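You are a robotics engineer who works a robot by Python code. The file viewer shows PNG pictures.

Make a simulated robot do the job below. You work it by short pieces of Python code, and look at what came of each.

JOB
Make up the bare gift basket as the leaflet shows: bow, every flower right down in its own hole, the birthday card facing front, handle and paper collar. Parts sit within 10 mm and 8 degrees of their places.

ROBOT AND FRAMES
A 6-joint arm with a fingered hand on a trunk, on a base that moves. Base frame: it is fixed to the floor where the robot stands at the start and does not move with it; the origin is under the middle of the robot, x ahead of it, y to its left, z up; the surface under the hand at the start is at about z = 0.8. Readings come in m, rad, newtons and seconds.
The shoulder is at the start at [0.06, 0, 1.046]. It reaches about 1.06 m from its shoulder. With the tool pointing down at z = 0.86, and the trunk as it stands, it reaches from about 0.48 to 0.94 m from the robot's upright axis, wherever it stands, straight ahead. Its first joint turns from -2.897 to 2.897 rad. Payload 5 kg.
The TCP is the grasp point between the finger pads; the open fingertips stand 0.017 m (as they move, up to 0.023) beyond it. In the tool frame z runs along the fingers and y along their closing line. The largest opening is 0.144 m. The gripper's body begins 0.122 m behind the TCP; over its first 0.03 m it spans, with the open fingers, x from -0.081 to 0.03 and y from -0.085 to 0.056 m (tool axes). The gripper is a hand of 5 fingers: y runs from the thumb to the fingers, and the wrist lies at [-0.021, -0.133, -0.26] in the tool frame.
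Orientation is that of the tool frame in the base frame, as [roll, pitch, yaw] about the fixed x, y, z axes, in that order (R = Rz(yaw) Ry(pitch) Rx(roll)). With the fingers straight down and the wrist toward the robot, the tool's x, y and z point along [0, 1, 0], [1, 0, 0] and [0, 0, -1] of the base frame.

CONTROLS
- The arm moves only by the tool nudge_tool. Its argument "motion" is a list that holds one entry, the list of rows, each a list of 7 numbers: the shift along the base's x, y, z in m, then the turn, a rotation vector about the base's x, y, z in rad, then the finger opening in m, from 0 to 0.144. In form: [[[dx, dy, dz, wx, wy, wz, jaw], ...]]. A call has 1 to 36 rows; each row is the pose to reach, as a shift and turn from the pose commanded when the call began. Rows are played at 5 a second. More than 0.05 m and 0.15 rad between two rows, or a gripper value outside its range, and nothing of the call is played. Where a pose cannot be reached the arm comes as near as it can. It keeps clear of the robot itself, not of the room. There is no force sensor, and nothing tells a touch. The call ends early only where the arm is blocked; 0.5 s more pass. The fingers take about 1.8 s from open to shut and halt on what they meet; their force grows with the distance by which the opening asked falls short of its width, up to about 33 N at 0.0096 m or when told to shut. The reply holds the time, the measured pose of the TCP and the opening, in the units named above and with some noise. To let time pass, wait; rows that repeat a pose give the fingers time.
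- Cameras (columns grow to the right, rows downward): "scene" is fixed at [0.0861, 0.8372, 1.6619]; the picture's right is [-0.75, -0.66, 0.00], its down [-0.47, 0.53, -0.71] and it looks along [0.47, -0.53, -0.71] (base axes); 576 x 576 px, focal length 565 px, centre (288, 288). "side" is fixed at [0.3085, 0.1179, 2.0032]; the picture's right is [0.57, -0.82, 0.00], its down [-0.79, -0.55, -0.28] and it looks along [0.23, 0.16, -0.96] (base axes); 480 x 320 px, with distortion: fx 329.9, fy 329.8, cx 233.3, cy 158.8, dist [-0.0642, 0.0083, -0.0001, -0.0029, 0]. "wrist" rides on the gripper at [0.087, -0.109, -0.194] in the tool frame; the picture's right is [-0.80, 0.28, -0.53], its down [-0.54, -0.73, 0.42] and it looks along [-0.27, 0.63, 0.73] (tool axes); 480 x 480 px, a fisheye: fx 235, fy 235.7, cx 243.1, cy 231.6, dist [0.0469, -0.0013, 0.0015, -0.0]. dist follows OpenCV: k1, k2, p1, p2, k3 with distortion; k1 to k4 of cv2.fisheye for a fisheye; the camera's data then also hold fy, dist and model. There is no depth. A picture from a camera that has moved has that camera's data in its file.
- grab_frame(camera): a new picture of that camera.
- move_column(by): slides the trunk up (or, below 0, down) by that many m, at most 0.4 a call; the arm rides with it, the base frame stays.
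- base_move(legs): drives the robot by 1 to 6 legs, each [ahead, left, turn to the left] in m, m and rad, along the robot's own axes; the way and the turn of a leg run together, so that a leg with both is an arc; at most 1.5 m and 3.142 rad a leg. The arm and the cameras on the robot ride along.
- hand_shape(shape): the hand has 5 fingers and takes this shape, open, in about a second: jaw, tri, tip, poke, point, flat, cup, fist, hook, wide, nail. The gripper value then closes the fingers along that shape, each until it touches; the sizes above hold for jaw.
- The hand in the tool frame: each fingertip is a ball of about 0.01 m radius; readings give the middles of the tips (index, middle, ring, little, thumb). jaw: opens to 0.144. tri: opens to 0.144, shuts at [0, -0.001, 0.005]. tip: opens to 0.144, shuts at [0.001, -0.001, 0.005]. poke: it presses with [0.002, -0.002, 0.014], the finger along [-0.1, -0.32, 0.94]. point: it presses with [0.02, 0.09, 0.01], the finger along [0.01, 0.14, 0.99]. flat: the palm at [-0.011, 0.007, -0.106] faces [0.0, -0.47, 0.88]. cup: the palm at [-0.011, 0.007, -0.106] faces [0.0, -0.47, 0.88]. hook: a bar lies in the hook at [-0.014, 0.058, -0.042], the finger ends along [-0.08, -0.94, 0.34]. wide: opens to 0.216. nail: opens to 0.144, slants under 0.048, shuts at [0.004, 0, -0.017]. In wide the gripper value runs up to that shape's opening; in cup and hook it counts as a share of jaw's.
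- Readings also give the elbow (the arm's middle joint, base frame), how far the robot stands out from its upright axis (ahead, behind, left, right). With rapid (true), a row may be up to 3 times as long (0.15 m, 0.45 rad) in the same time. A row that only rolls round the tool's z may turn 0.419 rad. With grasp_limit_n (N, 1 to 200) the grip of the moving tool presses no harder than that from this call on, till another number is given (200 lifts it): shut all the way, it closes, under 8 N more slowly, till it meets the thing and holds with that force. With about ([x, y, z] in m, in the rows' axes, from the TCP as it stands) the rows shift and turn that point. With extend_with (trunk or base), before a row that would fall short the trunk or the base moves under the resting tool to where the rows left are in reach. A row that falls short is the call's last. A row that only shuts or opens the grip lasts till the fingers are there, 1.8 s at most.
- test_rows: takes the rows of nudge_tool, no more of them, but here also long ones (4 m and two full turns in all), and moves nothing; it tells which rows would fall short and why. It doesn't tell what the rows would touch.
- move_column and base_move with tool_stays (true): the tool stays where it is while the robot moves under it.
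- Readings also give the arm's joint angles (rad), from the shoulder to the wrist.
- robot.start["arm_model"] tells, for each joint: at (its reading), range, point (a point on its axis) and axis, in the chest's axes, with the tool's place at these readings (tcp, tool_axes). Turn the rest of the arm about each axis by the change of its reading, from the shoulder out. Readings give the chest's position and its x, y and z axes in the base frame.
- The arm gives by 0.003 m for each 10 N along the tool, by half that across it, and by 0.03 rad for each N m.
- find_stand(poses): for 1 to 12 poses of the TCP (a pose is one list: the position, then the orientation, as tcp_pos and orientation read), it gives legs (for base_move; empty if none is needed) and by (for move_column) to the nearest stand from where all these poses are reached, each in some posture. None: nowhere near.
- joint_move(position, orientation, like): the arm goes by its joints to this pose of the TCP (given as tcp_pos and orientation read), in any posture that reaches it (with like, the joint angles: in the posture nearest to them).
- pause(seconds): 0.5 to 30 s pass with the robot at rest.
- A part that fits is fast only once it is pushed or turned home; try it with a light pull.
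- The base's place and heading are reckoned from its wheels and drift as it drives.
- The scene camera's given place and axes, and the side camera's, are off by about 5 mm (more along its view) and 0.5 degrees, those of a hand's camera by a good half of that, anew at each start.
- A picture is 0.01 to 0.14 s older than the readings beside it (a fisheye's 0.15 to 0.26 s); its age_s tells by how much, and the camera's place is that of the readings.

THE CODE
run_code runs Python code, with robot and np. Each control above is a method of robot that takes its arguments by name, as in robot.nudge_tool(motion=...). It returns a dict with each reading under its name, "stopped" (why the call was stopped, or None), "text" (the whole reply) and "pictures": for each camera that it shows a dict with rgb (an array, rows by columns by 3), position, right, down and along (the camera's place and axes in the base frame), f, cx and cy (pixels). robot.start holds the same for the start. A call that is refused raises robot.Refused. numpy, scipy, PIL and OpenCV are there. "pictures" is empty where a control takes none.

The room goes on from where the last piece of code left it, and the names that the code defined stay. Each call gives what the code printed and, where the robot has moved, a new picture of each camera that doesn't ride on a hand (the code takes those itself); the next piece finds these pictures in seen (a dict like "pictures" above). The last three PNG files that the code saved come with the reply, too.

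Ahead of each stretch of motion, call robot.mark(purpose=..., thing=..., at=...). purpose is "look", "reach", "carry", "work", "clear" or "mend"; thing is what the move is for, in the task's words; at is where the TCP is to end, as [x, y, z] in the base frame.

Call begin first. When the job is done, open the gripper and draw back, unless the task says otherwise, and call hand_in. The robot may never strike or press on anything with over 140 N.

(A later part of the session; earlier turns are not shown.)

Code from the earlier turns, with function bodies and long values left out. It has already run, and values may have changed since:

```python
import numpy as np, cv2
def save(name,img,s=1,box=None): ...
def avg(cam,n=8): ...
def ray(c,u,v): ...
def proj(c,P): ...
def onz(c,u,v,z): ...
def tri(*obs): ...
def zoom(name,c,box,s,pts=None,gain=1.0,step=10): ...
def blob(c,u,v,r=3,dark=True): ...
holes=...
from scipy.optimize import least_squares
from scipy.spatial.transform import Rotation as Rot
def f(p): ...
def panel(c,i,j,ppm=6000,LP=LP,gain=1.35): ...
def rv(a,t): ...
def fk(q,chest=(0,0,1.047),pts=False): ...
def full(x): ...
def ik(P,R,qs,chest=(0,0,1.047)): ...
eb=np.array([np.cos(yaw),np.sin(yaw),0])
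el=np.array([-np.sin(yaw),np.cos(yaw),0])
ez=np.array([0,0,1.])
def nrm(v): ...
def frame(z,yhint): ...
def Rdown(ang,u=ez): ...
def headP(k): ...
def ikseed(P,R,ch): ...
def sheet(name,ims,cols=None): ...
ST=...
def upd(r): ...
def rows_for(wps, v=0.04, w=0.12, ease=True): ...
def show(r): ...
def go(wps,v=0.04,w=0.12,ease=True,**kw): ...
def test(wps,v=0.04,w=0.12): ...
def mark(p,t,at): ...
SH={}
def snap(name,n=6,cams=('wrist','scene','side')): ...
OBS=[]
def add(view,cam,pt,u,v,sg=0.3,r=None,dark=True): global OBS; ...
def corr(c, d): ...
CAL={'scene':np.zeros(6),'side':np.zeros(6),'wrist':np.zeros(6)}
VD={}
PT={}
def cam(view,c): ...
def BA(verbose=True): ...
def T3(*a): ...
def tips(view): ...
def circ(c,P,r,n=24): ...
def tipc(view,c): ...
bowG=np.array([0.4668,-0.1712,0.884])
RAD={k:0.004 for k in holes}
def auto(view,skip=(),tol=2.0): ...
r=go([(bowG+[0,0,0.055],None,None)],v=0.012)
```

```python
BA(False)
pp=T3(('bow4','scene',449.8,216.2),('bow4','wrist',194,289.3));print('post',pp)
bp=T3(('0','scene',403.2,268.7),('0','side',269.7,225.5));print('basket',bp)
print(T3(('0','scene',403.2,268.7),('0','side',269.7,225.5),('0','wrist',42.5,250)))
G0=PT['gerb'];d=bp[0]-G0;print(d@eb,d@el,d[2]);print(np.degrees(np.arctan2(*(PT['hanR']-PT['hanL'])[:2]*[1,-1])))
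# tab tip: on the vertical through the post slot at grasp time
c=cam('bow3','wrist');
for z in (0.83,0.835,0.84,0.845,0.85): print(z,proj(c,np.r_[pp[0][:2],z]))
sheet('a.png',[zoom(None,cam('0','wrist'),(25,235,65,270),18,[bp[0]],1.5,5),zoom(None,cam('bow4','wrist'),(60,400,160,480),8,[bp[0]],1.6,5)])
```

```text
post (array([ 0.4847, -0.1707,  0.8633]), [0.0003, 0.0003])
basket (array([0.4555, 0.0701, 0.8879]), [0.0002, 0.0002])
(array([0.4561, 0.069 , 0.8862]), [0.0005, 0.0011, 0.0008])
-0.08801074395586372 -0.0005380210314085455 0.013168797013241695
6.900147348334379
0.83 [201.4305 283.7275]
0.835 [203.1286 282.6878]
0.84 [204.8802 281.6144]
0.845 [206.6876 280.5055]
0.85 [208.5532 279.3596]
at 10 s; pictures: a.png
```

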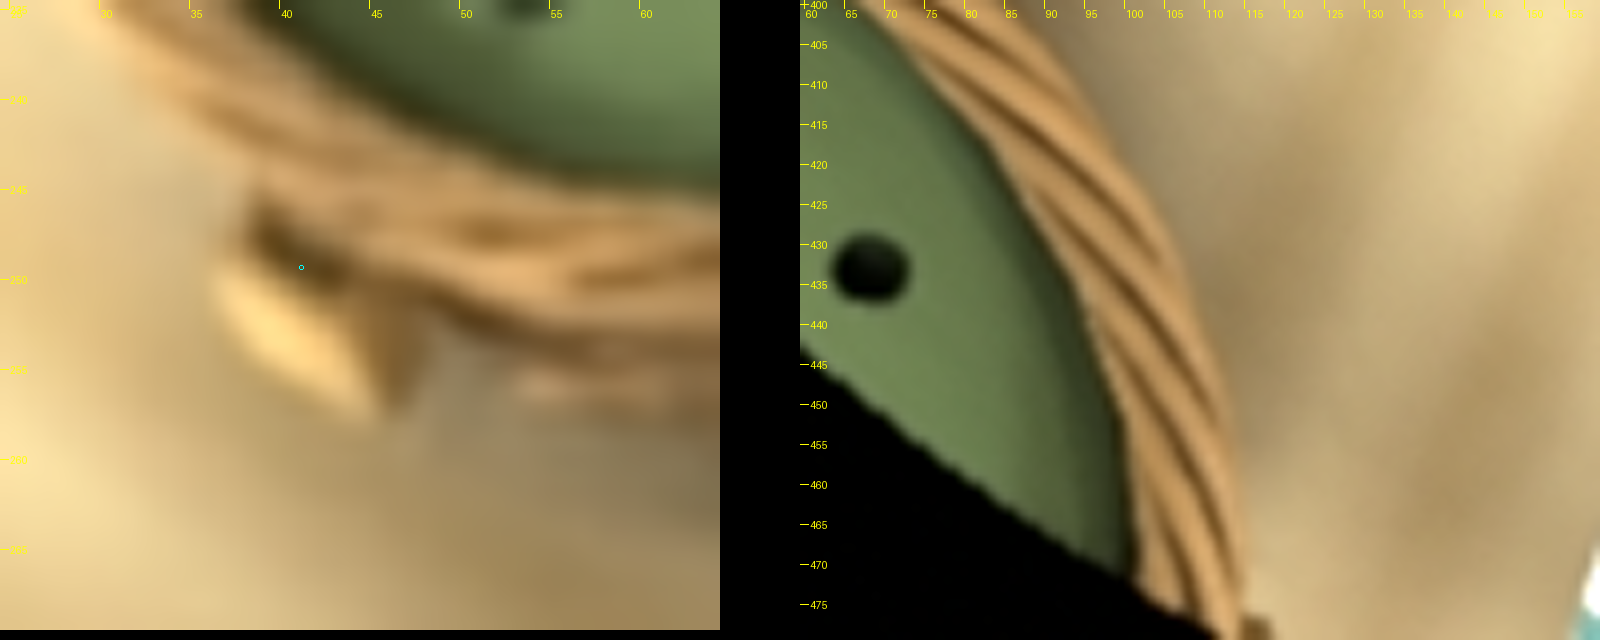

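```python
seatB=SH['bow3']['P']+bp[0]-pp[0];print(seatB)
mark('carry','bow',seatB)
r=go([(np.array([0.44,-0.03,0.96]),None,None),(seatB+[0,0,0.038],Rdown(-90.3),None)],v=0.035)
s=snap('bow5');auto('bow5',tol=3);BA()
bp=T3(('0','scene',403.2,268.7),('0','side',269.7,225.5));print('basket',bp)
sheet('a.png',[zoom(None,cam('bow5','scene'),(380,215,445,295),10,[bp[0]],1.7,5),zoom(None,cam('bow5','wrist'),(175,245,255,325),10,[bp[0]],1.6,5)])
save('w.png',s['wrist']['rgb']*1.2,2.5)
```

```text
[0.4372 0.069  0.9095]
t 12.2 stop None tcp [0.4371 0.0683 0.9482] dP [-0.131  -0.6871  0.6994] dR [ 0.8254 -1.9157 -3.4271] open 0.0712 q [-0.529, -0.028, 0.0, 2.18, -1.075, 1.588, 1.765] ch 1.0461
bow5 ['card', 'hanL', 'colL']
cal {'scene': array([-0.2,  3.8, -2.6, -4.3, -0.9, -0.9]), 'side': array([ 0.4, -0.4, -0.4,  1.2,  0.2,  1.3]), 'wrist': array([ 1. ,  0. , -0.1, -3.4,  7. ,  0.7])} sd wrist [1.6 1.5 2.2 2.5 2.8 2.4]
0 scene 28 rms 0.09 [] 
0 side 28 rms 0.13 [] 
0 wrist 16 rms 0.13 [] [ 0.2 -0.1 -0.2  0.3  0.4 -0. ]
bow1 wrist 7 rms 0.17 [] [ 0.2  0.2 -0.7 -0.9  0.3  0.1]
bow2 wrist 3 rms 0.16 [] [-0.8 -0.5  0.2  0.3 -0.8  0.5]
bow4 wrist 2 rms 0.28 [] [-0.1  0.7  0.3 -0.5 -0.2 -0.6]
bow5 wrist 3 rms 0.07 [] [ 0.5 -0.2  0.3  0.3  1.   0.1]
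basket (array([0.456 , 0.0712, 0.8852]), [0.0002, 0.0002])
at 12 s; pictures: scene, side, a.png, w.png
```

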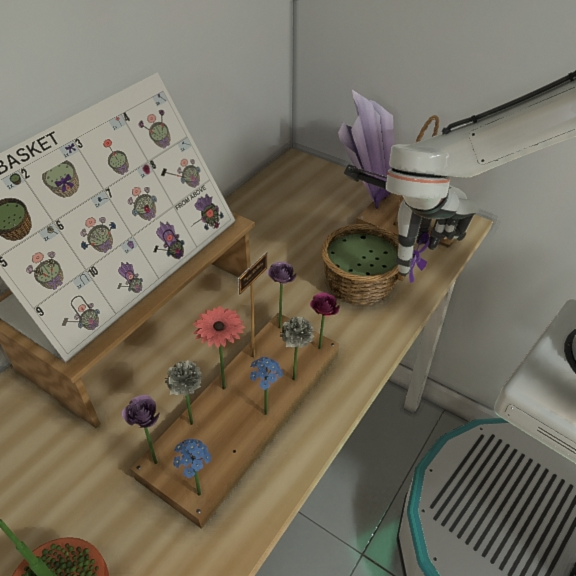

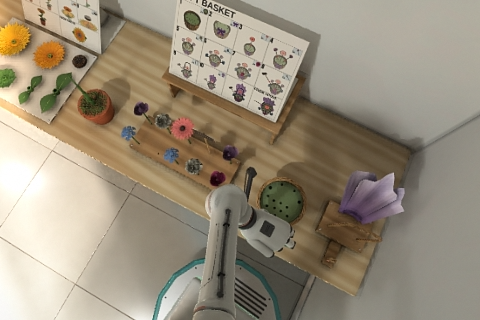

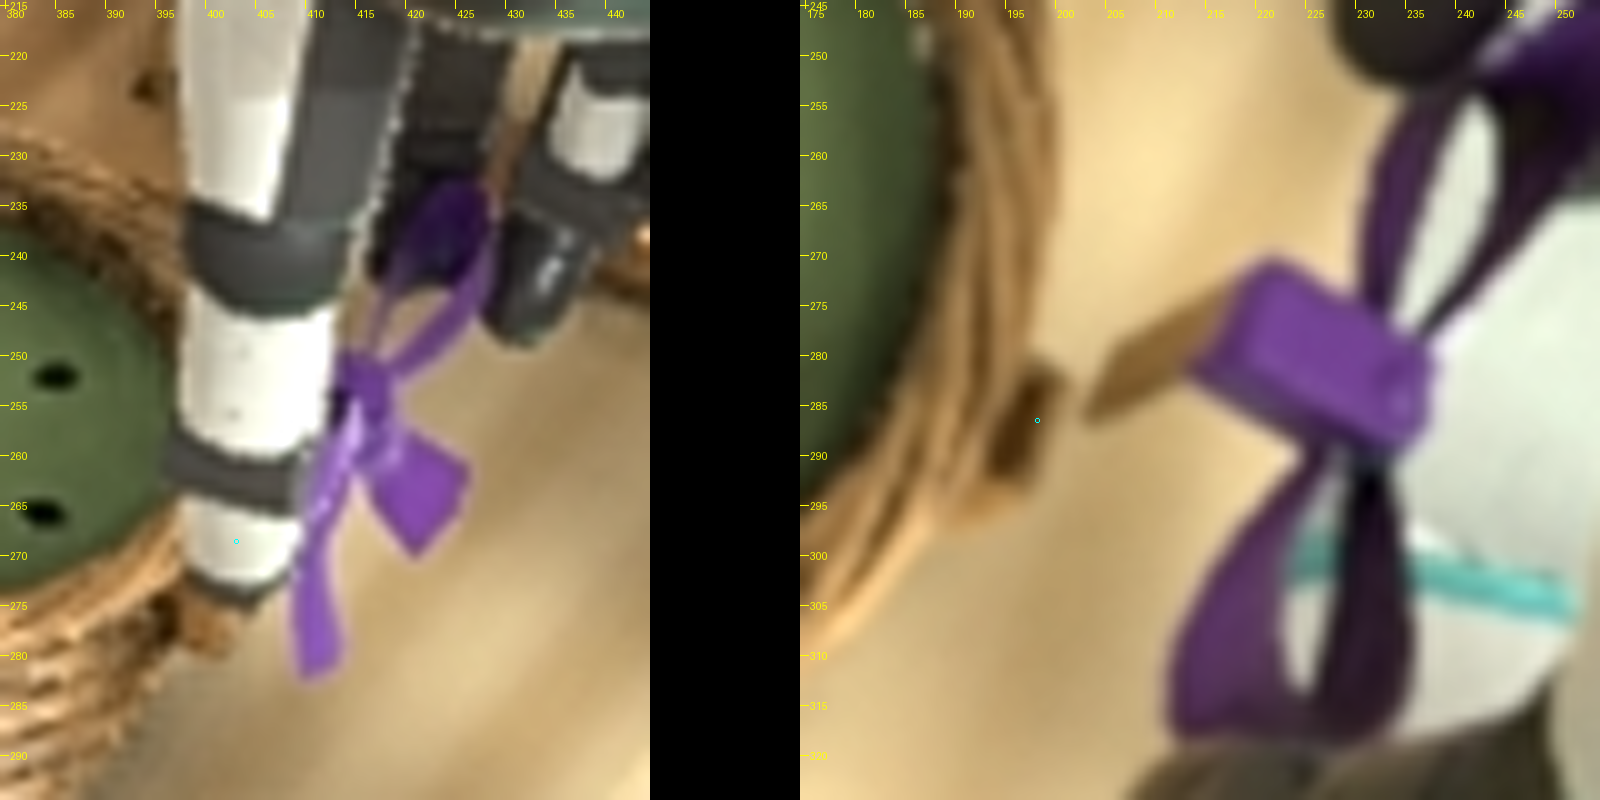

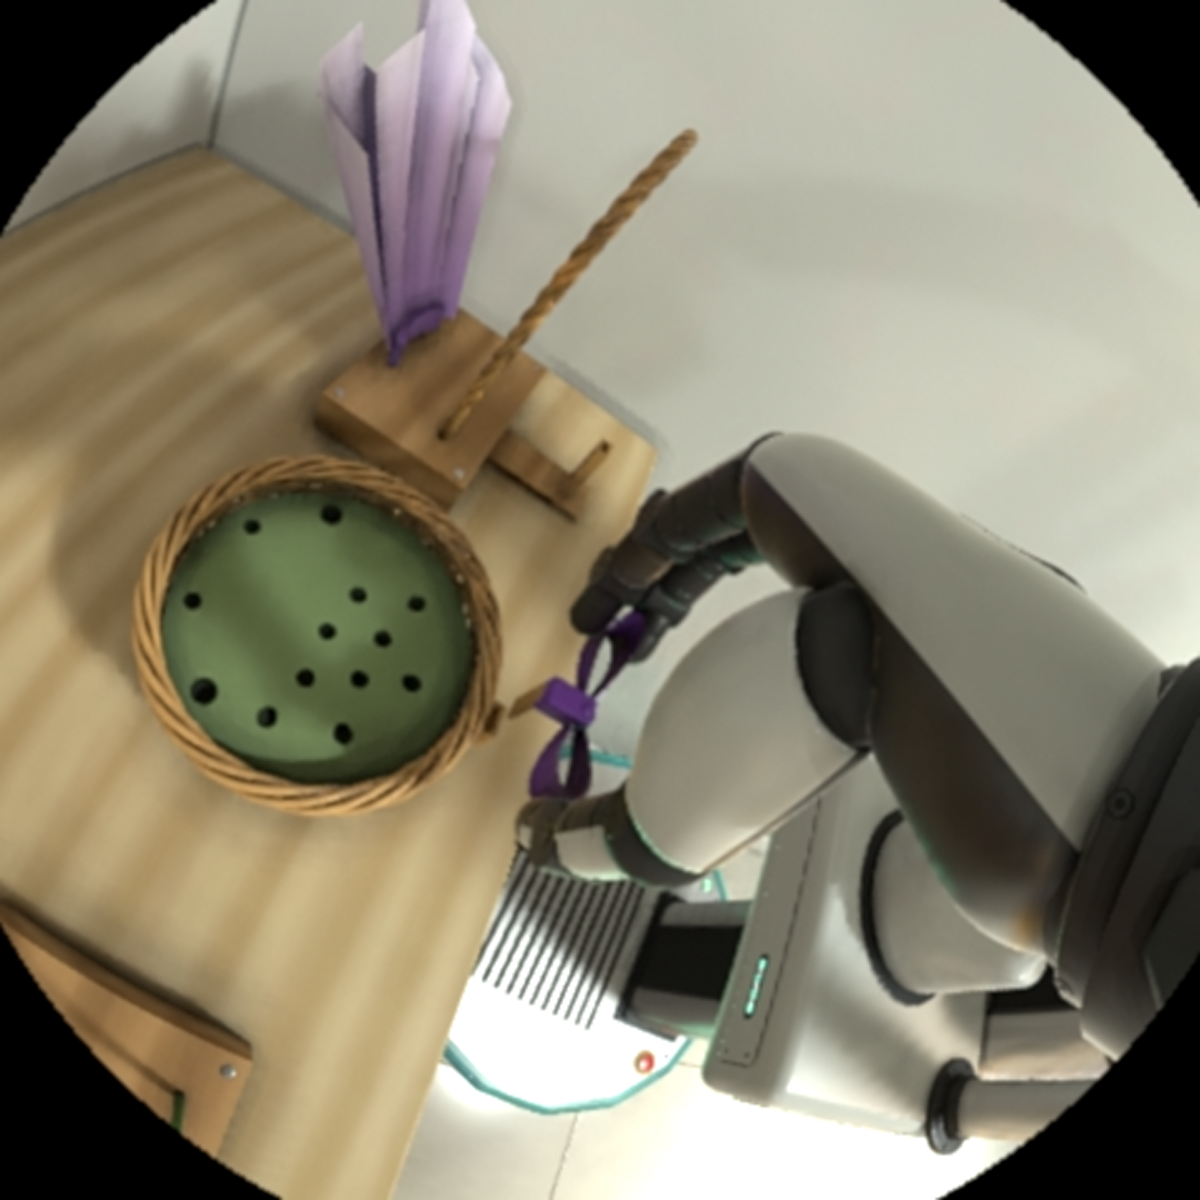

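```python
auto('bow5',tol=3)
for k,p,rr in (('scrFL',(183.7,189),2.6),('scrBL',(135,156.7),2.6),('rs2',(91,428.2),4)): add('bow5','wrist',k,*p,.35,rr,False)
add('0','scene','post',449.8,216.2,.5);OBS.pop();add('bow4','scene','post',449.8,216.2,.5);add('bow4','wrist','post',194,289.3,.5);add('bow5','wrist','post',241.8,178.5,.6)
add('0','scene','slot',403.2,268.7,.5);add('0','side','slot',269.7,225.5,.4);add('0','wrist','slot',41.2,249,.5);add('bow5','wrist','slot',196,287.2,.5)
BA();auto('bow5',tol=3);BA(False)
print(PT['slot'],PT['post'],PT['gerb']);d=PT['slot']-PT['gerb'];print(d@eb,d@el,d[2])
def tool(view):
    # tool pose consistent with the adjusted wrist camera
    c=corr(SH[view]['wrist'],VD.get(view,np.zeros(6)));A=np.c_[c['right'],c['down'],c['along']]
    R=A@CA.T;return c['position']-R@CP,R
vs=[v for v in SH]
CA=Rot.from_matrix([SH[v]['R'].T@np.c_[SH[v]['wrist']['right'],SH[v]['wrist']['down'],SH[v]['wrist']['along']] for v in vs]).mean().as_matrix()
cps=np.array([SH[v]['R'].T@(SH[v]['wrist']['position']-SH[v]['P']) for v in vs]);print(cps);CP=cps.mean(0)
# tab tip: ray from camera at grasp, nearest to vertical through the post slot
o,dv=ray(cam('bow3','wrist'),204.6,283);t=((PT['post']-o)[:2]@dv[:2])/(dv[:2]@dv[:2]);tip=o+t*dv;print('tip at grasp',tip,tip-PT['post'])
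o,dv=ray(cam('bow5','wrist'),204.6,283);tip5=o+t*dv;d=PT['slot']-tip5;print('to slot b,l,z',d@eb,d@el,d[2])
```

```text
bow5 ['gerb', 'purL', 'purR', 'carL', 'carR', 'bluR', 'red', 'card', 'hanL', 'colL', 'scrFL']
cal {'scene': array([-0.1,  4.5, -0.3, -2.9, -0.9, -0.4]), 'side': array([-0. , -0.9,  0.5,  1. ,  0.9,  1.1]), 'wrist': array([ 0.6, -0.4, -1.5, -2.7, 10.2,  1.5])} sd wrist [1.6 1.4 2.1 2.2 2.8 2.3]
0 scene 29 rms 0.17 [('rs2', array([ 1. , -0.1]))] 
0 side 29 rms 0.19 [('rs2', array([-0.8,  0.8]))] 
0 wrist 17 rms 0.12 [] [ 0.1 -0.  -0.1  0.   0.2 -0.4]
bow1 wrist 7 rms 0.13 [] [ 0.   0.2 -0.5 -0.8  0.1 -0. ]
bow2 wrist 3 rms 0.2 [] [-0.9 -0.5  0.4  0.4 -0.7  0.5]
bow4 wrist 3 rms 0.28 [] [-0.2  0.6  0.3 -0.2 -0.4 -0.8]
bow5 wrist 15 rms 0.23 [] [ 1.2 -0.3 -0.2  0.3  2.   0.9]
bow4 scene 1 rms 0.06 [] 
bow5 ['gerb', 'purL', 'purR', 'carL', 'carR', 'bluR', 'red', 'card', 'hanL', 'colL', 'scrFL']
[0.457  0.072  0.8853] [ 0.4856 -0.1713  0.8609] [0.5444 0.0828 0.8726]
-0.08806088000683795 0.00028773225737363517 0.012665179619593347
[[ 0.0868 -0.1086 -0.1932]
 [ 0.087  -0.1085 -0.1921]
 [ 0.0878 -0.1098 -0.1928]
 [ 0.0879 -0.1099 -0.1928]
 [ 0.0894 -0.1079 -0.193 ]
 [ 0.0884 -0.11   -0.192 ]]
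tip at grasp [ 0.484  -0.1706  0.8371] [-0.0016  0.0007 -0.0238]
to slot b,l,z 0.0031118181863970212 0.0029084173076593636 -0.015367482333701221
at 12 s; pictures: none, as the robot has not moved
```

```python
r=go([(ST['cP']+0.0028*eb+0.0025*el-0.012*ez,None,None)],v=0.007)
s=snap('bow6')
sheet('a.png',[zoom(None,cam('bow6','scene'),(380,215,445,295),10,None,1.7,5),zoom(None,cam('bow6','wrist'),(180,260,235,310),16,None,1.6,5)])
```

```text
t 12.9 stop None tcp [0.4374 0.0719 0.9372] dP [-2.2956  0.0817  1.6994] dR [ 3.5678  0.4219 -5.4277] open 0.0712 q [-0.529, -0.005, 0.0, 2.185, -1.061, 1.555, 1.792] ch 1.0461
at 13 s; pictures: scene, side, a.png
```

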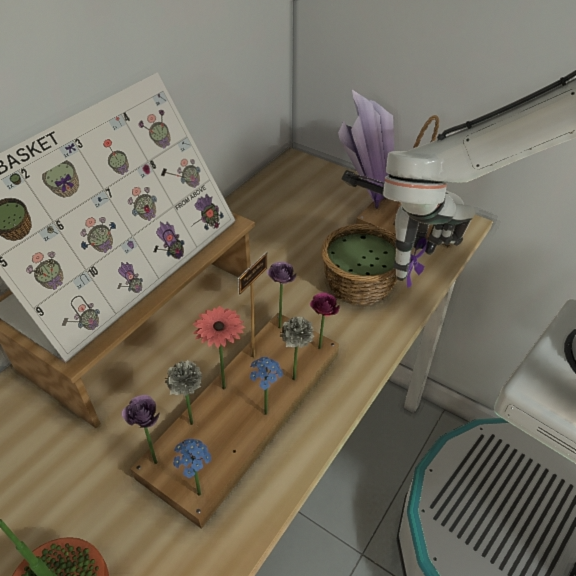

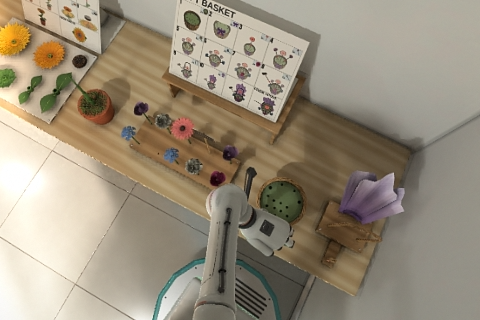

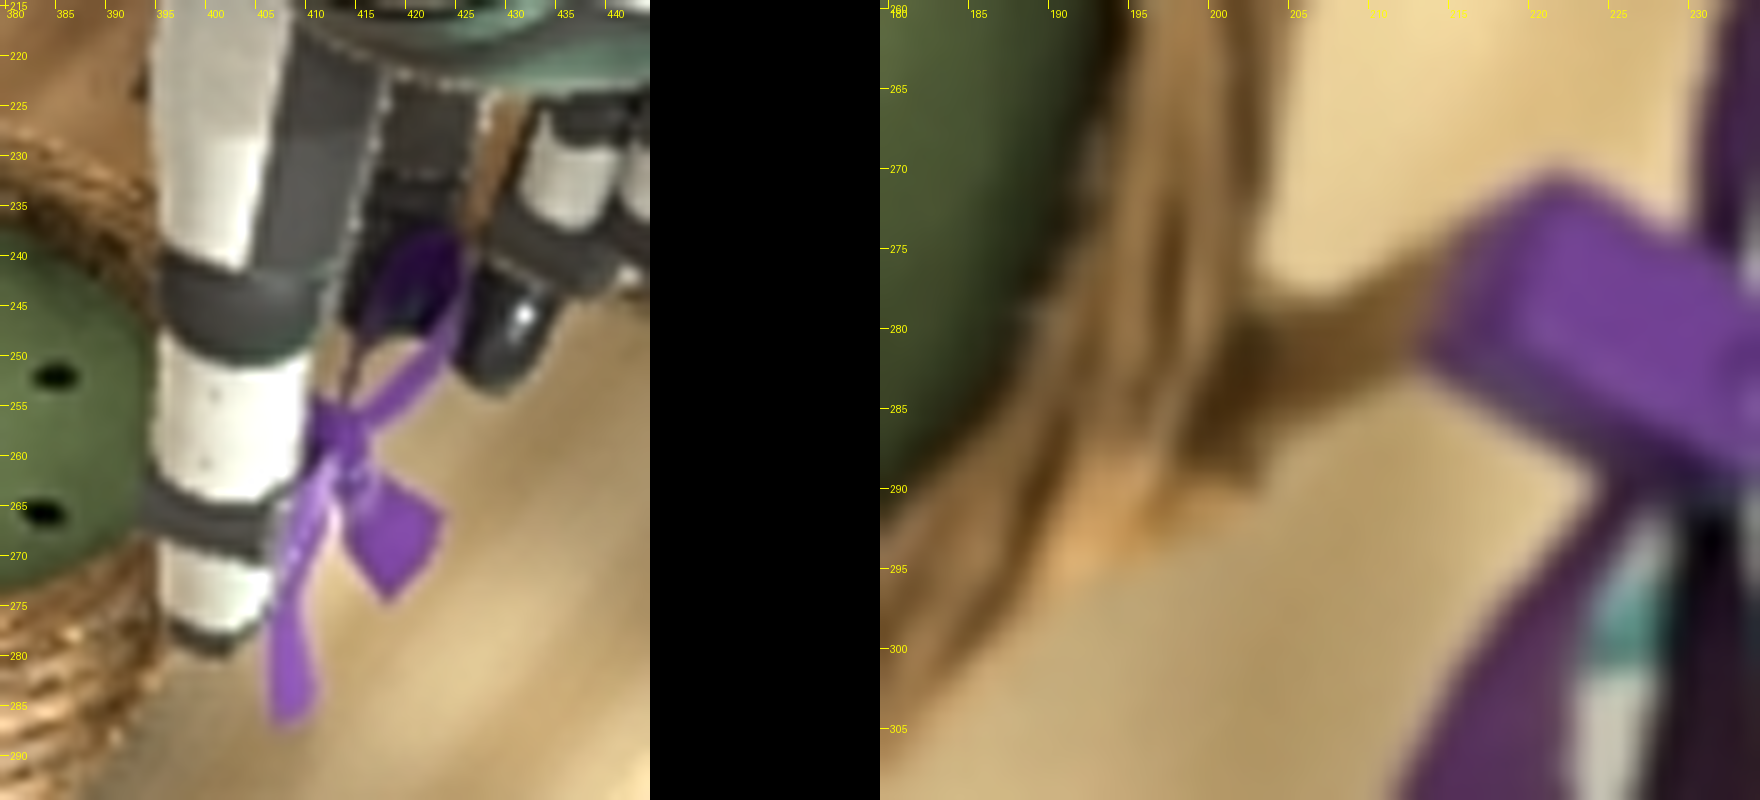

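```python
def resect(view,verbose=True):
    ob=[o for o in OBS if o[0]==view and o[1]=='wrist' and o[2] in PT]
    if not ob: return
    X=np.array([PT[o[2]] for o in ob]);uv=np.array([o[3:5] for o in ob]);sg=np.array([o[5] for o in ob])
    f=lambda d:np.r_[d/np.array([.0008]*3+[.002]*3),((proj(corr(SH[view]['wrist'],CAL['wrist']+d),X)-uv)/sg[:,None]).ravel()]
    s=least_squares(f,np.zeros(6),x_scale=.001,loss='soft_l1',f_scale=2.5);VD[view]=s.x
    if verbose: print('resect',view,len(ob),(s.x*1000).round(1),'rms',np.sqrt((s.fun[6:]**2).mean()).round(2))
def fix(view,skip=()):
    auto(view,skip,tol=4);resect(view,False);auto(view,skip,tol=1.5);resect(view)
fix('bow6')
o,dv=ray(cam('bow6','wrist'),204.6,283);tip6=o+t*dv;d=PT['slot']-tip6;print('to slot b,l,z',d@eb,d@el,d[2], proj(cam('bow6','wrist'),PT['slot']))
```

```text
bow6 ['gerb', 'purL', 'purR', 'carL', 'carR', 'bluL', 'bluR', 'red', 'card', 'hanL', 'colL', 'scrFL', 'scrBL']
bow6 ['gerb', 'purL', 'purR', 'carL', 'carR', 'bluL', 'bluR', 'red', 'card', 'hanL', 'colL', 'scrFL', 'scrBL']
resect bow6 13 [ 1.7  0.5 -3.1  0.2 -1.4 -1.5] rms 1.19
to slot b,l,z 0.0009904394272118751 -0.0012621608628752663 -0.006338700909360173 [202.0899 282.9953]
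at 13 s; pictures: none, as the robot has not moved
```

```python
import time
time.sleep(0.4)
p=robot.grab_frame(camera='wrist');print(p['taken'],p['text'],p['pictures']['wrist']['age_s'],p['pictures']['wrist']['position'],SH['bow6']['wrist']['position'])
s=snap('bow6b');fix('bow6b')
o,dv=ray(cam('bow6b','wrist'),204.6,283);tip6=o+t*dv;d=PT['slot']-tip6;print('to slot b,l,z',d@eb,d@el,d[2], proj(cam('bow6b','wrist'),PT['slot']))
for k in('gerb','hanL','red'): print([o[3:5] for o in OBS if o[0] in('bow6','bow6b') and o[2]==k])
zoom('a.png',cam('bow6b','wrist'),(180,260,235,310),16,None,1.6,5)
```

```text
taken 0.202 [0.5135 0.1889 1.1298] [0.5135 0.1889 1.1298]
bow6b ['gerb', 'purL', 'purR', 'carL', 'carR', 'bluL', 'bluR', 'red', 'card', 'hanL', 'colL', 'scrFL', 'scrBL']
bow6b ['gerb', 'purL', 'purR', 'carL', 'carR', 'bluL', 'bluR', 'red', 'card', 'hanL', 'colL', 'scrFL', 'scrBL']
resect bow6b 13 [ 1.7  0.5 -3.1  0.2 -1.4 -1.5] rms 1.19
to slot b,l,z 0.0009907864062472375 -0.0012627478705846977 -0.006329151417324375 [202.093  282.9927]
[(np.float64(135.10006614295938), np.float64(247.58135130972116)), (np.float64(135.10237539380157), np.float64(247.5865669180632))]
[(np.float64(84.67866797739), np.float64(271.79093962480545)), (np.float64(84.67905828532254), np.float64(271.7934569089399))]
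[(np.float64(169.12261519828436), np.float64(268.70289009633655)), (np.float64(169.1196519915245), np.float64(268.6967232412302))]
at 13 s; pictures: a.png
```

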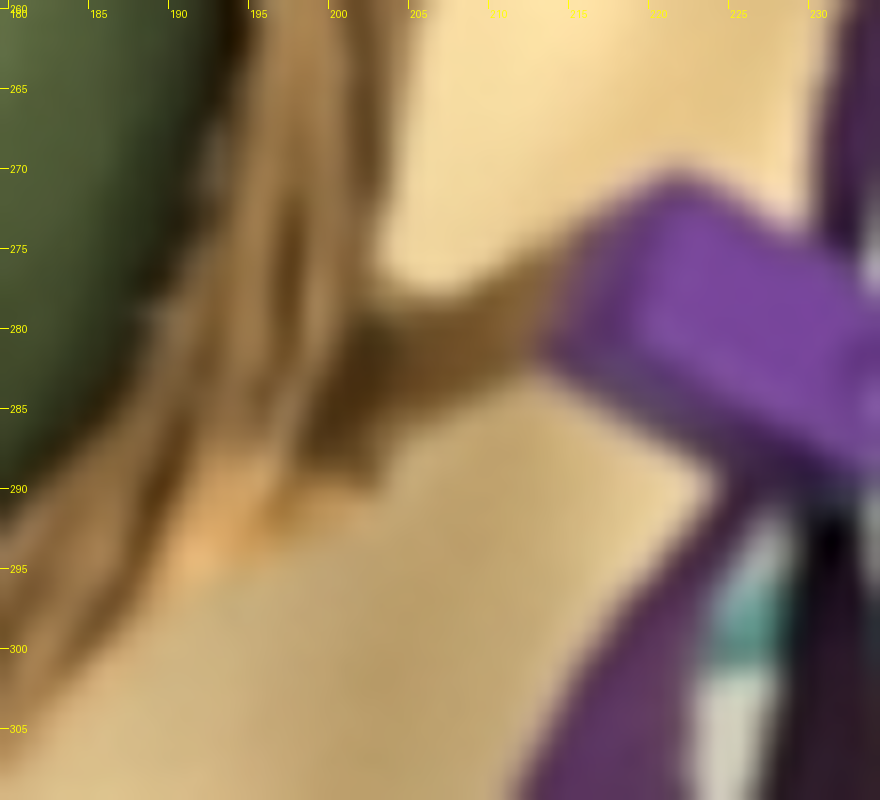

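```python
r=robot.pause(seconds=0.5);upd(r);show(r)
s=snap('bow6b');fix('bow6b');print(s['wrist']['position'])
o,dv=ray(cam('bow6b','wrist'),204.6,283);tip6=o+t*dv;d=PT['slot']-tip6;print('to slot b,l,z',d@eb,d@el,d[2], proj(cam('bow6b','wrist'),PT['slot']))
for k in('gerb','hanL','red'): print([np.round(o[3:5],2) for o in OBS if o[0] in('bow6','bow6b') and o[2]==k])
zoom('a.png',cam('bow6b','wrist'),(180,260,235,310),16,None,1.6,5)
```

```text
t 13.4 stop None tcp [0.4373 0.0719 0.9377] dP [-2.3956  0.0817  2.1994] dR [ 5.554   0.6568 -5.4277] open 0.0712 q [-0.529, -0.007, 0.0, 2.187, -1.061, 1.553, 1.792] ch 1.0461
bow6b ['gerb', 'purL', 'purR', 'carR', 'bluL', 'bluR', 'red', 'card', 'hanL', 'colL', 'scrFL']
bow6b ['gerb', 'purL', 'purR', 'carR', 'bluL', 'bluR', 'red', 'card', 'hanL', 'colL', 'scrFL']
resect bow6b 13 [ 1.   1.3 -1.3  0.8 -1.1 -1.2] rms 2.0
[0.5137 0.1896 1.13  ]
to slot b,l,z 0.0006026559211511507 -0.002157944327031712 -0.004047629728498925 [203.4271 282.0331]
[array([135.1 , 247.58]), array([136.18, 246.42])]
[array([ 84.68, 271.79]), array([ 85.33, 270.73])]
[array([169.12, 268.7 ]), array([170.55, 267.72])]
at 13 s; pictures: scene, side, a.png
```

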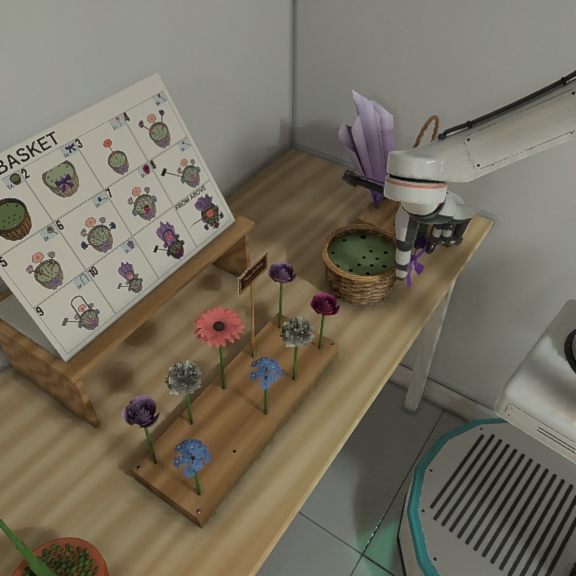

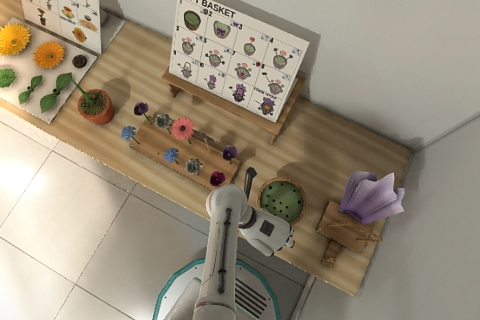

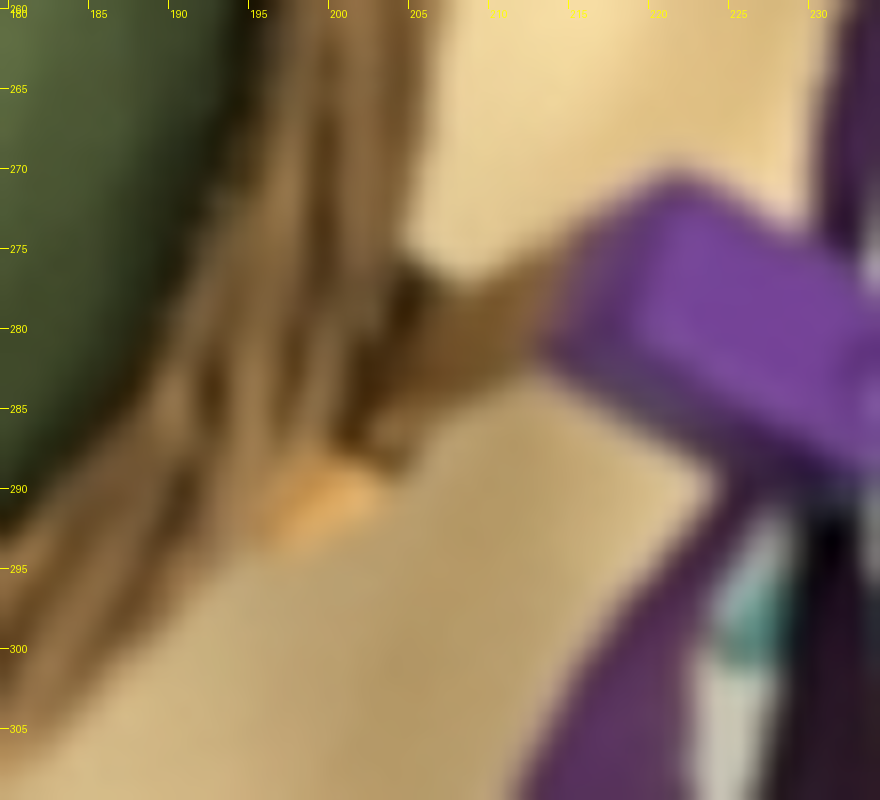

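```python
STALE={'bow1','bow2','bow4','bow5','bow6'}
OBS=[o for o in OBS if o[0]!='bow6b']
def vprior(v): return np.array([.003]*3+[.005]*3) if v in STALE else np.array([.0006]*3+[.0018]*3)
def BA(verbose=True,only=None):
    views=sorted({o[0] for o in OBS if o[1]=='wrist'});names=sorted({o[2] for o in OBS})
    names=[n for n in names if len({(o[0] if o[1]=='wrist' else '',o[1]) for o in OBS if o[2]==n})>1]
    for n in names:
        if n not in PT: PT[n]=tri(*[(cam(o[0],o[1]),o[3],o[4]) for o in OBS if o[2]==n])[0]
    x0=np.concatenate([CAL['scene'],CAL['side'],CAL['wrist']]+[VD.get(v,np.zeros(6)) for v in views]+[PT[n] for n in names])
    grp={}
    for o in OBS:
        if o[2] in names: grp.setdefault((o[0],o[1]),[]).append(o)
    grp={k:(np.array([names.index(o[2]) for o in v]),np.array([o[3:5] for o in v]),np.array([o[5] for o in v])) for k,v in grp.items()}
    nv=len(views);sf=np.array([.004,.004,.007,.006,.006,.006]);vp=np.concatenate([vprior(v) for v in views])
    def f(x):
        X=x[18+6*nv:].reshape(-1,3);res=[x[:6]/sf,x[6:12]/sf,x[12:18]/(sf*.55),x[18:18+6*nv]/vp]
        for (v,c),(idx,uv,sg) in grp.items():
            d={'scene':x[:6],'side':x[6:12],'wrist':x[12:18]}[c]
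            if c=='wrist': i=views.index(v);d=d+x[18+6*i:24+6*i]
            res.append(((proj(corr(SH[v][c],d),X[idx])-uv)/sg[:,None]).ravel())
        return np.concatenate(res)
    s=least_squares(f,x0,x_scale=0.001,loss='soft_l1',f_scale=2.5,max_nfev=10);x=s.x
    CAL['scene'],CAL['side'],CAL['wrist']=x[:6],x[6:12],x[12:18]
    for i,v in enumerate(views): VD[v]=x[18+6*i:24+6*i]
    for i,n in enumerate(names): PT[n]=x[18+6*nv+3*i:21+6*nv+3*i]
    if verbose:
        C=np.linalg.inv(s.jac.T@s.jac);sd_=np.sqrt(np.diag(C));i=18+6*nv+3*names.index('gerb')
        print('cal',{k:(v*1000).round(1) for k,v in CAL.items()},'sd wrist',(sd_[12:18]*1000).round(1),'gerb',PT['gerb'],sd_[i:i+3])
        for (v,c),(idx,uv,sg) in grp.items():
            if only and v not in only: continue
            e=proj(cam(v,c),np.array([PT[names[i]] for i in idx]))-uv
            print(v,c,len(idx),'rms',np.sqrt((e**2).mean()).round(2),[(names[i],ee.round(1)) for i,ee in zip(idx,e) if np.abs(ee).max()>.8],(VD[v]*1000).round(1) if c=='wrist' else '')
fix('bow6b');fix('bow3');BA()
o,dv=ray(cam('bow3','wrist'),204.6,283);t=((PT['post']-o)[:2]@dv[:2])/(dv[:2]@dv[:2]);tip=o+t*dv;print('tip at grasp',tip,tip-PT['post'])
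o,dv=ray(cam('bow6b','wrist'),204.6,283);tip6=o+t*dv;d=PT['slot']-tip6;print('to slot b,l,z',d@eb,d@el,d[2], proj(cam('bow6b','wrist'),PT['slot']))
print(PT['slot'],PT['post'],SH['bow3']['P']+PT['slot']-PT['post'])
```

```text
bow6b ['gerb', 'purL', 'purR', 'carR', 'bluL', 'bluR', 'red', 'card', 'hanL', 'colL', 'scrFL']
bow6b ['gerb', 'purL', 'purR', 'carR', 'bluL', 'bluR', 'red', 'card', 'hanL', 'colL', 'scrFL']
resect bow6b 11 [ 0.5  1.  -0.9 -0.9 -0.3 -1.4] rms 0.52
bow3 ['scrFL', 'scrFR', 'scrBL']
bow3 ['scrFL', 'scrFR', 'scrBL']
resect bow3 3 [-0.7 -0.2  1.1 -0.4  0.3  0.7] rms 0.91
cal {'scene': array([ 2.1,  3.1,  6.3, -1.1, -1. ,  1. ]), 'side': array([ 1. , -0.1,  4.8,  0.8,  1.8,  1.6]), 'wrist': array([ 1.7, -0.6, -1.5, -1.6,  9.5,  1.8])} sd wrist [1.7 1.4 2.2 2.3 2.9 2.5] gerb [0.544  0.0815 0.8757] [0.001  0.001  0.0029]
0 scene 29 rms 0.15 [] 
0 side 29 rms 0.19 [] 
0 wrist 17 rms 0.09 [] [-0.  -0.   0.1 -0.2  0.3 -0.6]
bow1 wrist 7 rms 0.12 [] [-1.1  0.5 -1.4 -0.3  3.7 -0.6]
bow2 wrist 3 rms 0.03 [] [-1.8 -0.4  0.6  0.5  0.3  0.4]
bow4 wrist 3 rms 0.16 [] [-1.5  2.1  1.3  0.2 -1.  -0.8]
bow5 wrist 15 rms 0.16 [] [ 1.7 -1.5 -0.7 -0.7  4.3  3.8]
bow4 scene 1 rms 0.28 [] 
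bow6 wrist 13 rms 0.18 [] [ 3.6 -0.6 -3.4 -0.  -4.   0.9]
bow6b wrist 11 rms 0.09 [] [ 0.7  0.1 -0.6 -0.   1.2 -0. ]
bow3 wrist 3 rms 0.19 [] [-0.6 -0.2  0.6 -0.2  0.   0.7]
tip at grasp [ 0.4853 -0.169   0.8421] [-0.0006  0.0003 -0.0228]
to slot b,l,z -0.0006463352638655398 -0.003641931628562691 -0.006989801130757312 [203.7437 282.075 ]
[0.4571 0.0709 0.8881] [ 0.4858 -0.1693  0.8649] [0.4376 0.0684 0.9081]
at 13 s; pictures: none, as the robot has not moved
```

```python
def go(wps,v=0.04,w=0.12,ease=True,settle=0,**kw):
    rows,out=rows_for(wps,v,w,ease)
    rows=rows+[rows[-1]]*settle
    assert len(rows)<=36,len(rows)
    r=robot.nudge_tool(motion=[rows],**kw);upd(r)
    ST['cP'],ST['cR'],ST['jaw']=out[-1]
    show(r)
    if r['stopped'] or np.linalg.norm(ST['P']-ST['cP'])>0.006: print(r['text'])
    return r
c0=ST['cP'].copy()
r=go([(c0-0.0025*el-0.0005*eb-0.002*ez,None,None),(c0-0.0025*el-0.0005*eb-0.014*ez,None,None)],v=0.004,ease=False,settle=1)
s=snap('bow7');fix('bow7')
sheet('a.png',[zoom(None,cam('bow7','scene'),(380,225,445,305),10,None,1.7,5),zoom(None,cam('bow7','wrist'),(185,255,245,310),15,[PT['slot']],1.6,5)])
```

```text
t 14.6 stop None tcp [0.4387 0.0683 0.9231] dP [-0.8129 -0.9753  1.5994] dR [ 3.8027 -1.5642 -5.4241] open 0.0716 q [-0.524, 0.012, 0.0, 2.204, -1.052, 1.511, 1.829] ch 1.046
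bow7 ['gerb', 'purL', 'purR', 'carL', 'carR', 'bluL', 'bluR', 'card', 'hanL', 'colL', 'scrFL']
bow7 ['gerb', 'purL', 'purR', 'carL', 'carR', 'bluL', 'bluR', 'card', 'hanL', 'colL', 'scrFL']
resect bow7 11 [ 1.9 -0.  -2.7 -0.8  2.   0.7] rms 0.57
at 15 s; pictures: scene, side, a.png
```

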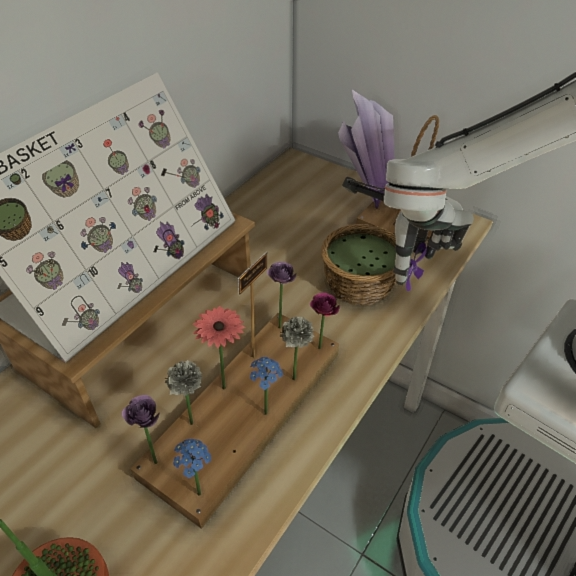

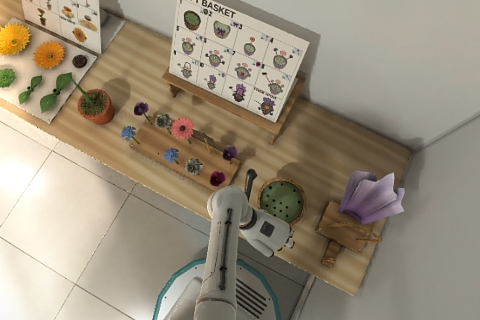

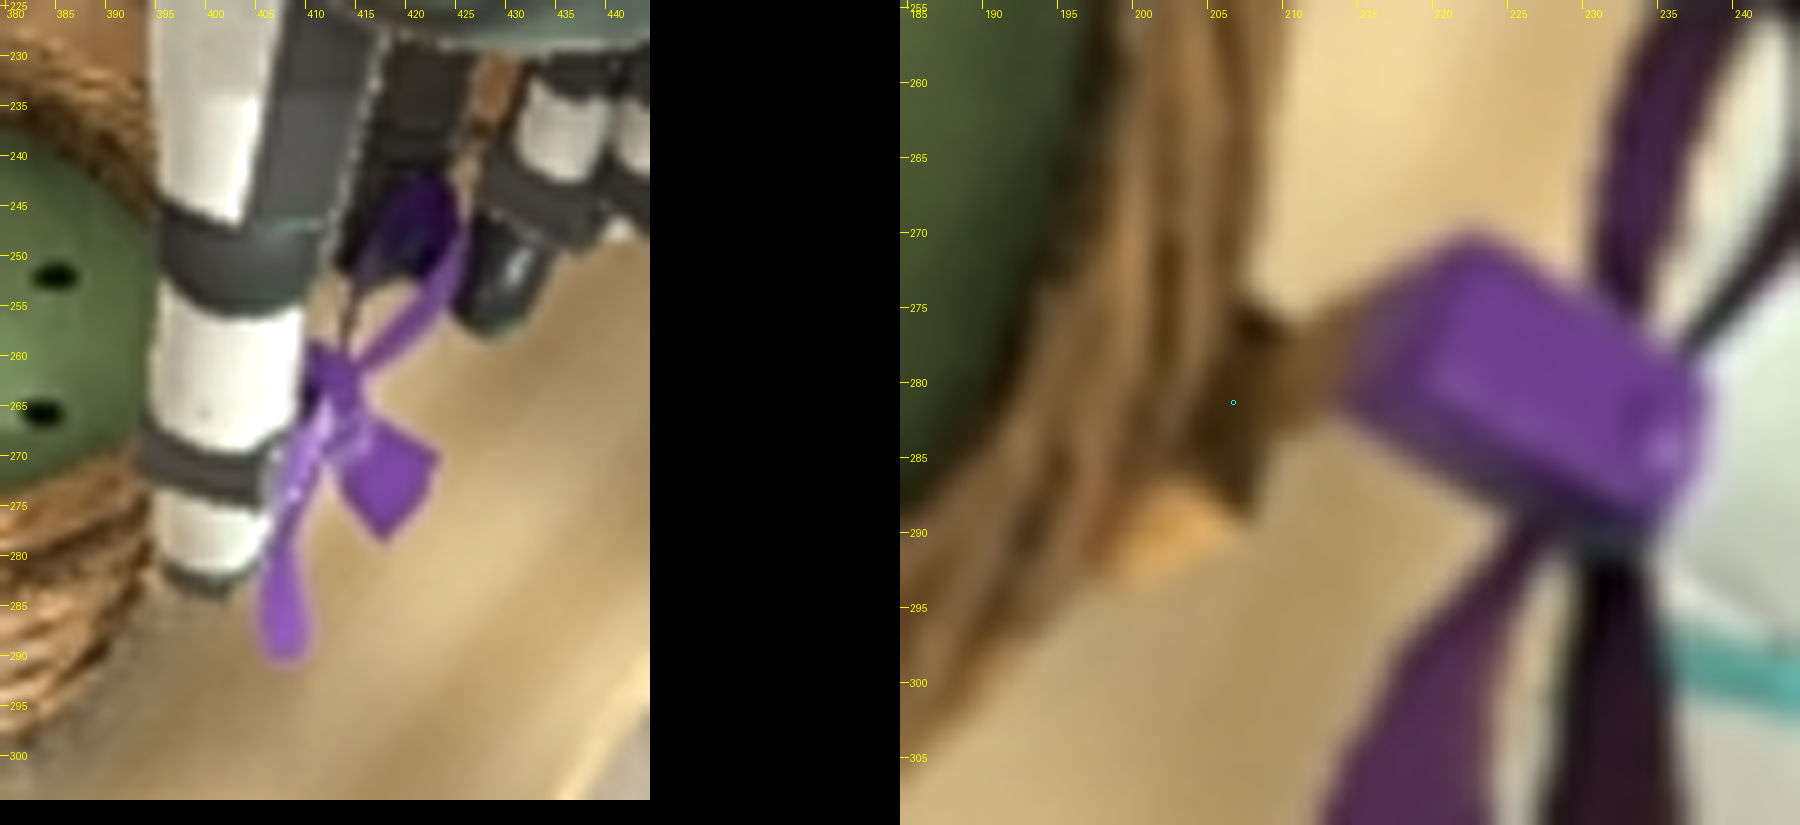

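```python
mark('work','bow',ST['cP']-0.018*ez)
r=go([(ST['cP']-0.0175*ez-0.0005*eb,None,None)],v=0.005,ease=False,settle=2);print(r['fingertips'])
s=snap('bow8');fix('bow8')
sheet('a.png',[zoom(None,cam('bow8','scene'),(380,225,445,305),10,None,1.7,5),zoom(None,cam('bow8','wrist'),(185,235,265,330),9,[PT['slot']],1.6,5)])
```

```text
t 15.9 stop None tcp [0.4391 0.0701 0.9079] dP [0.0832 0.8873 3.8994] dR [ 3.0518 -3.6617 -1.4225] open 0.0712 q [-0.525, 0.037, 0.0, 2.224, -1.045, 1.466, 1.873] ch 1.0462
[[0.0121, 0.0429, 0.0049], [-0.0132, 0.043, 0.0047], [-0.0363, -0.006, -0.0927], [-0.0538, -0.0076, -0.1012], [-0.0003, -0.0521, 0.0043]]
bow8 ['gerb', 'purL', 'purR', 'carL', 'carR', 'bluL', 'bluR', 'red', 'card', 'hanL', 'colL', 'scrFL', 'scrBL']
bow8 ['gerb', 'purL', 'purR', 'carL', 'carR', 'bluL', 'bluR', 'red', 'card', 'hanL', 'colL', 'scrFL', 'scrBL']
resect bow8 13 [-1.5 -0.1 -2.1  1.6 -0.2 -3.7] rms 1.7
at 16 s; pictures: scene, side, a.png
```

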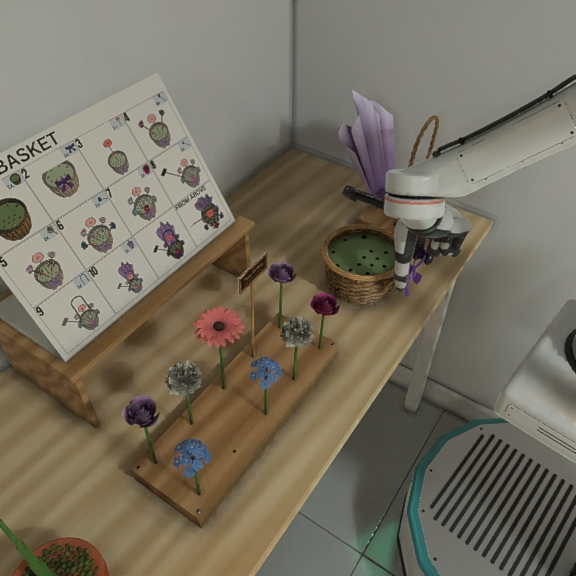

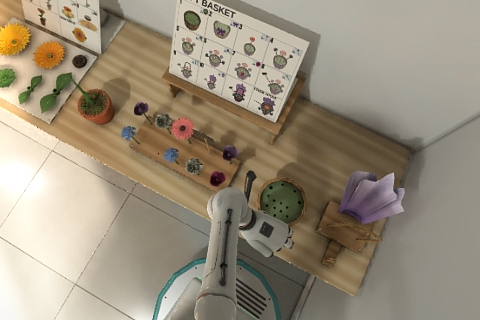

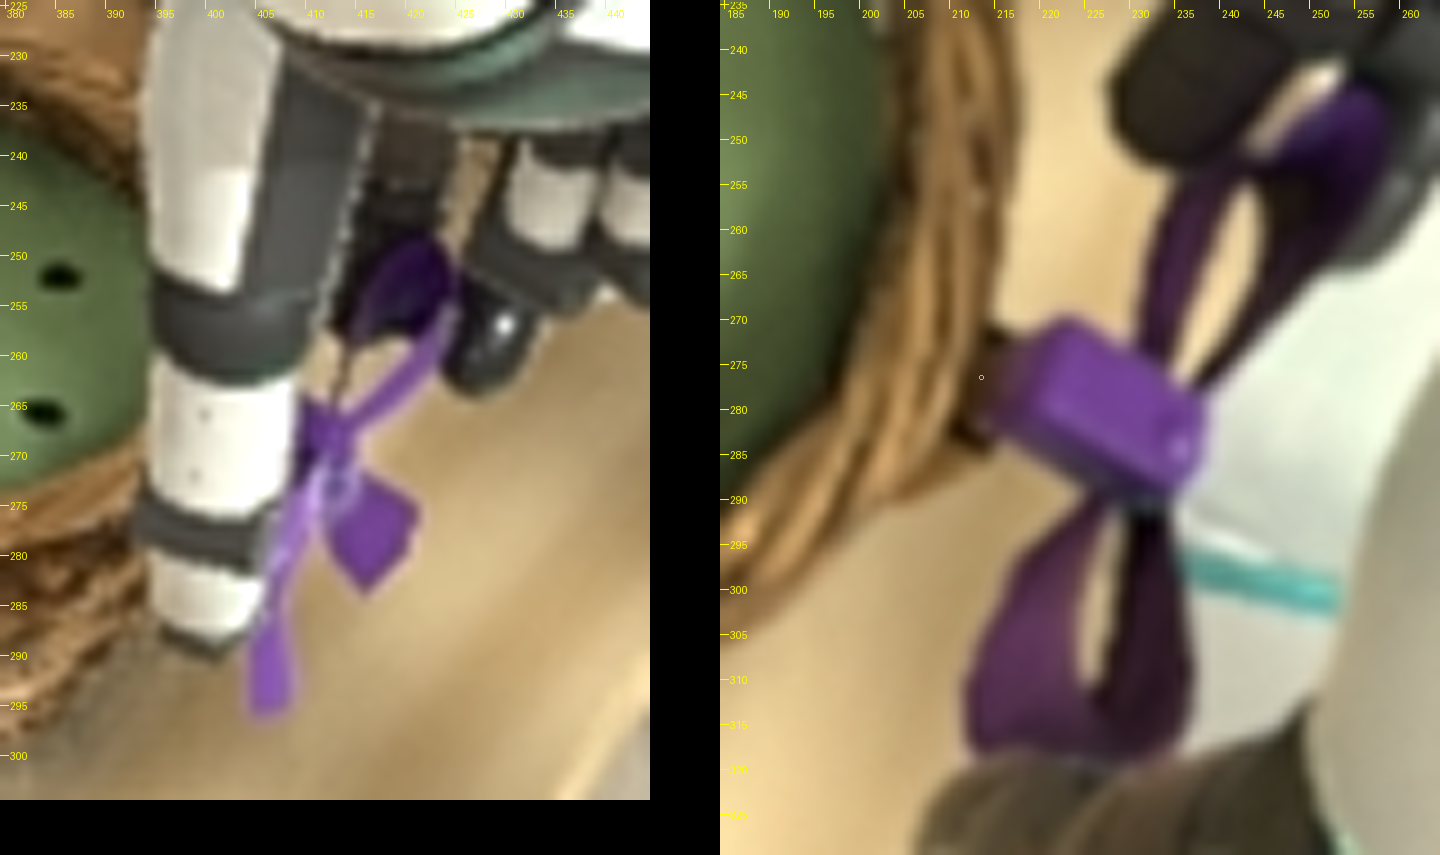

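```python
def basket_shift(view,keys=None):
    out=[]
    for c,rr in(('scene',2.6),('side',2.2)):
        for o in OBS:
            if o[0]=='0' and o[1]==c and o[2] in holes and (keys is None or o[2] in keys):
                try:
                    u,v=blob(SH[view][c],o[3],o[4],rr)
                    out.append((c,o[2],round(u-o[3],2),round(v-o[4],2)))
                except Exception as e: pass
    for c in('scene','side'): print(c,[(o[1],float(o[2]),float(o[3])) for o in out if o[0]==c])
basket_shift('bow8');basket_shift('bow7')
```

```text
scene [('gerb', 0.16, -0.15), ('purL', 0.01, -0.22), ('purR', 0.38, -0.1), ('carL', 0.03, -0.13), ('carR', 0.29, -0.05), ('bluL', -0.18, -0.1), ('bluR', 0.34, 0.07), ('red', -0.06, -0.03), ('card', -0.21, -0.49), ('hanR', 0.7, -0.3), ('colL', 0.4, -0.82), ('colR', 0.67, -0.33)]
side [('gerb', 0.24, 0.02), ('purL', 0.26, -0.07), ('purR', 0.18, 0.31), ('carL', 0.06, -0.02), ('carR', 0.1, 0.16), ('bluL', 0.16, -0.34), ('bluR', 0.02, 0.33), ('red', 0.08, -0.16), ('card', 0.49, 0.02), ('hanL', 0.47, -0.01), ('hanR', 0.28, 0.32), ('colL', 0.76, 0.49), ('colR', 0.41, 0.26)]
scene [('gerb', -0.02, 0.04), ('purL', -0.13, 0.03), ('purR', 0.04, -0.06), ('carL', -0.11, 0.06), ('carR', -0.02, -0.01), ('bluL', -0.16, 0.04), ('bluR', -0.05, -0.01), ('red', -0.16, 0.04), ('card', 0.1, -0.11), ('hanR', -0.15, -0.36), ('colL', -0.02, -0.15), ('colR', -0.31, -0.13)]
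side [('gerb', 0.05, -0.04), ('purL', 0.01, -0.1), ('purR', 0.02, 0.02), ('carL', 0.02, -0.04), ('carR', 0.0, 0.0), ('bluL', 0.11, -0.17), ('bluR', 0.04, 0.01), ('red', 0.09, -0.41), ('card', 0.08, 0.05), ('hanL', -0.03, -0.05), ('hanR', 0.11, -0.06), ('colL', 0.05, 0.2), ('colR', 0.05, -0.2)]
at 16 s; pictures: none, as the robot has not moved
```

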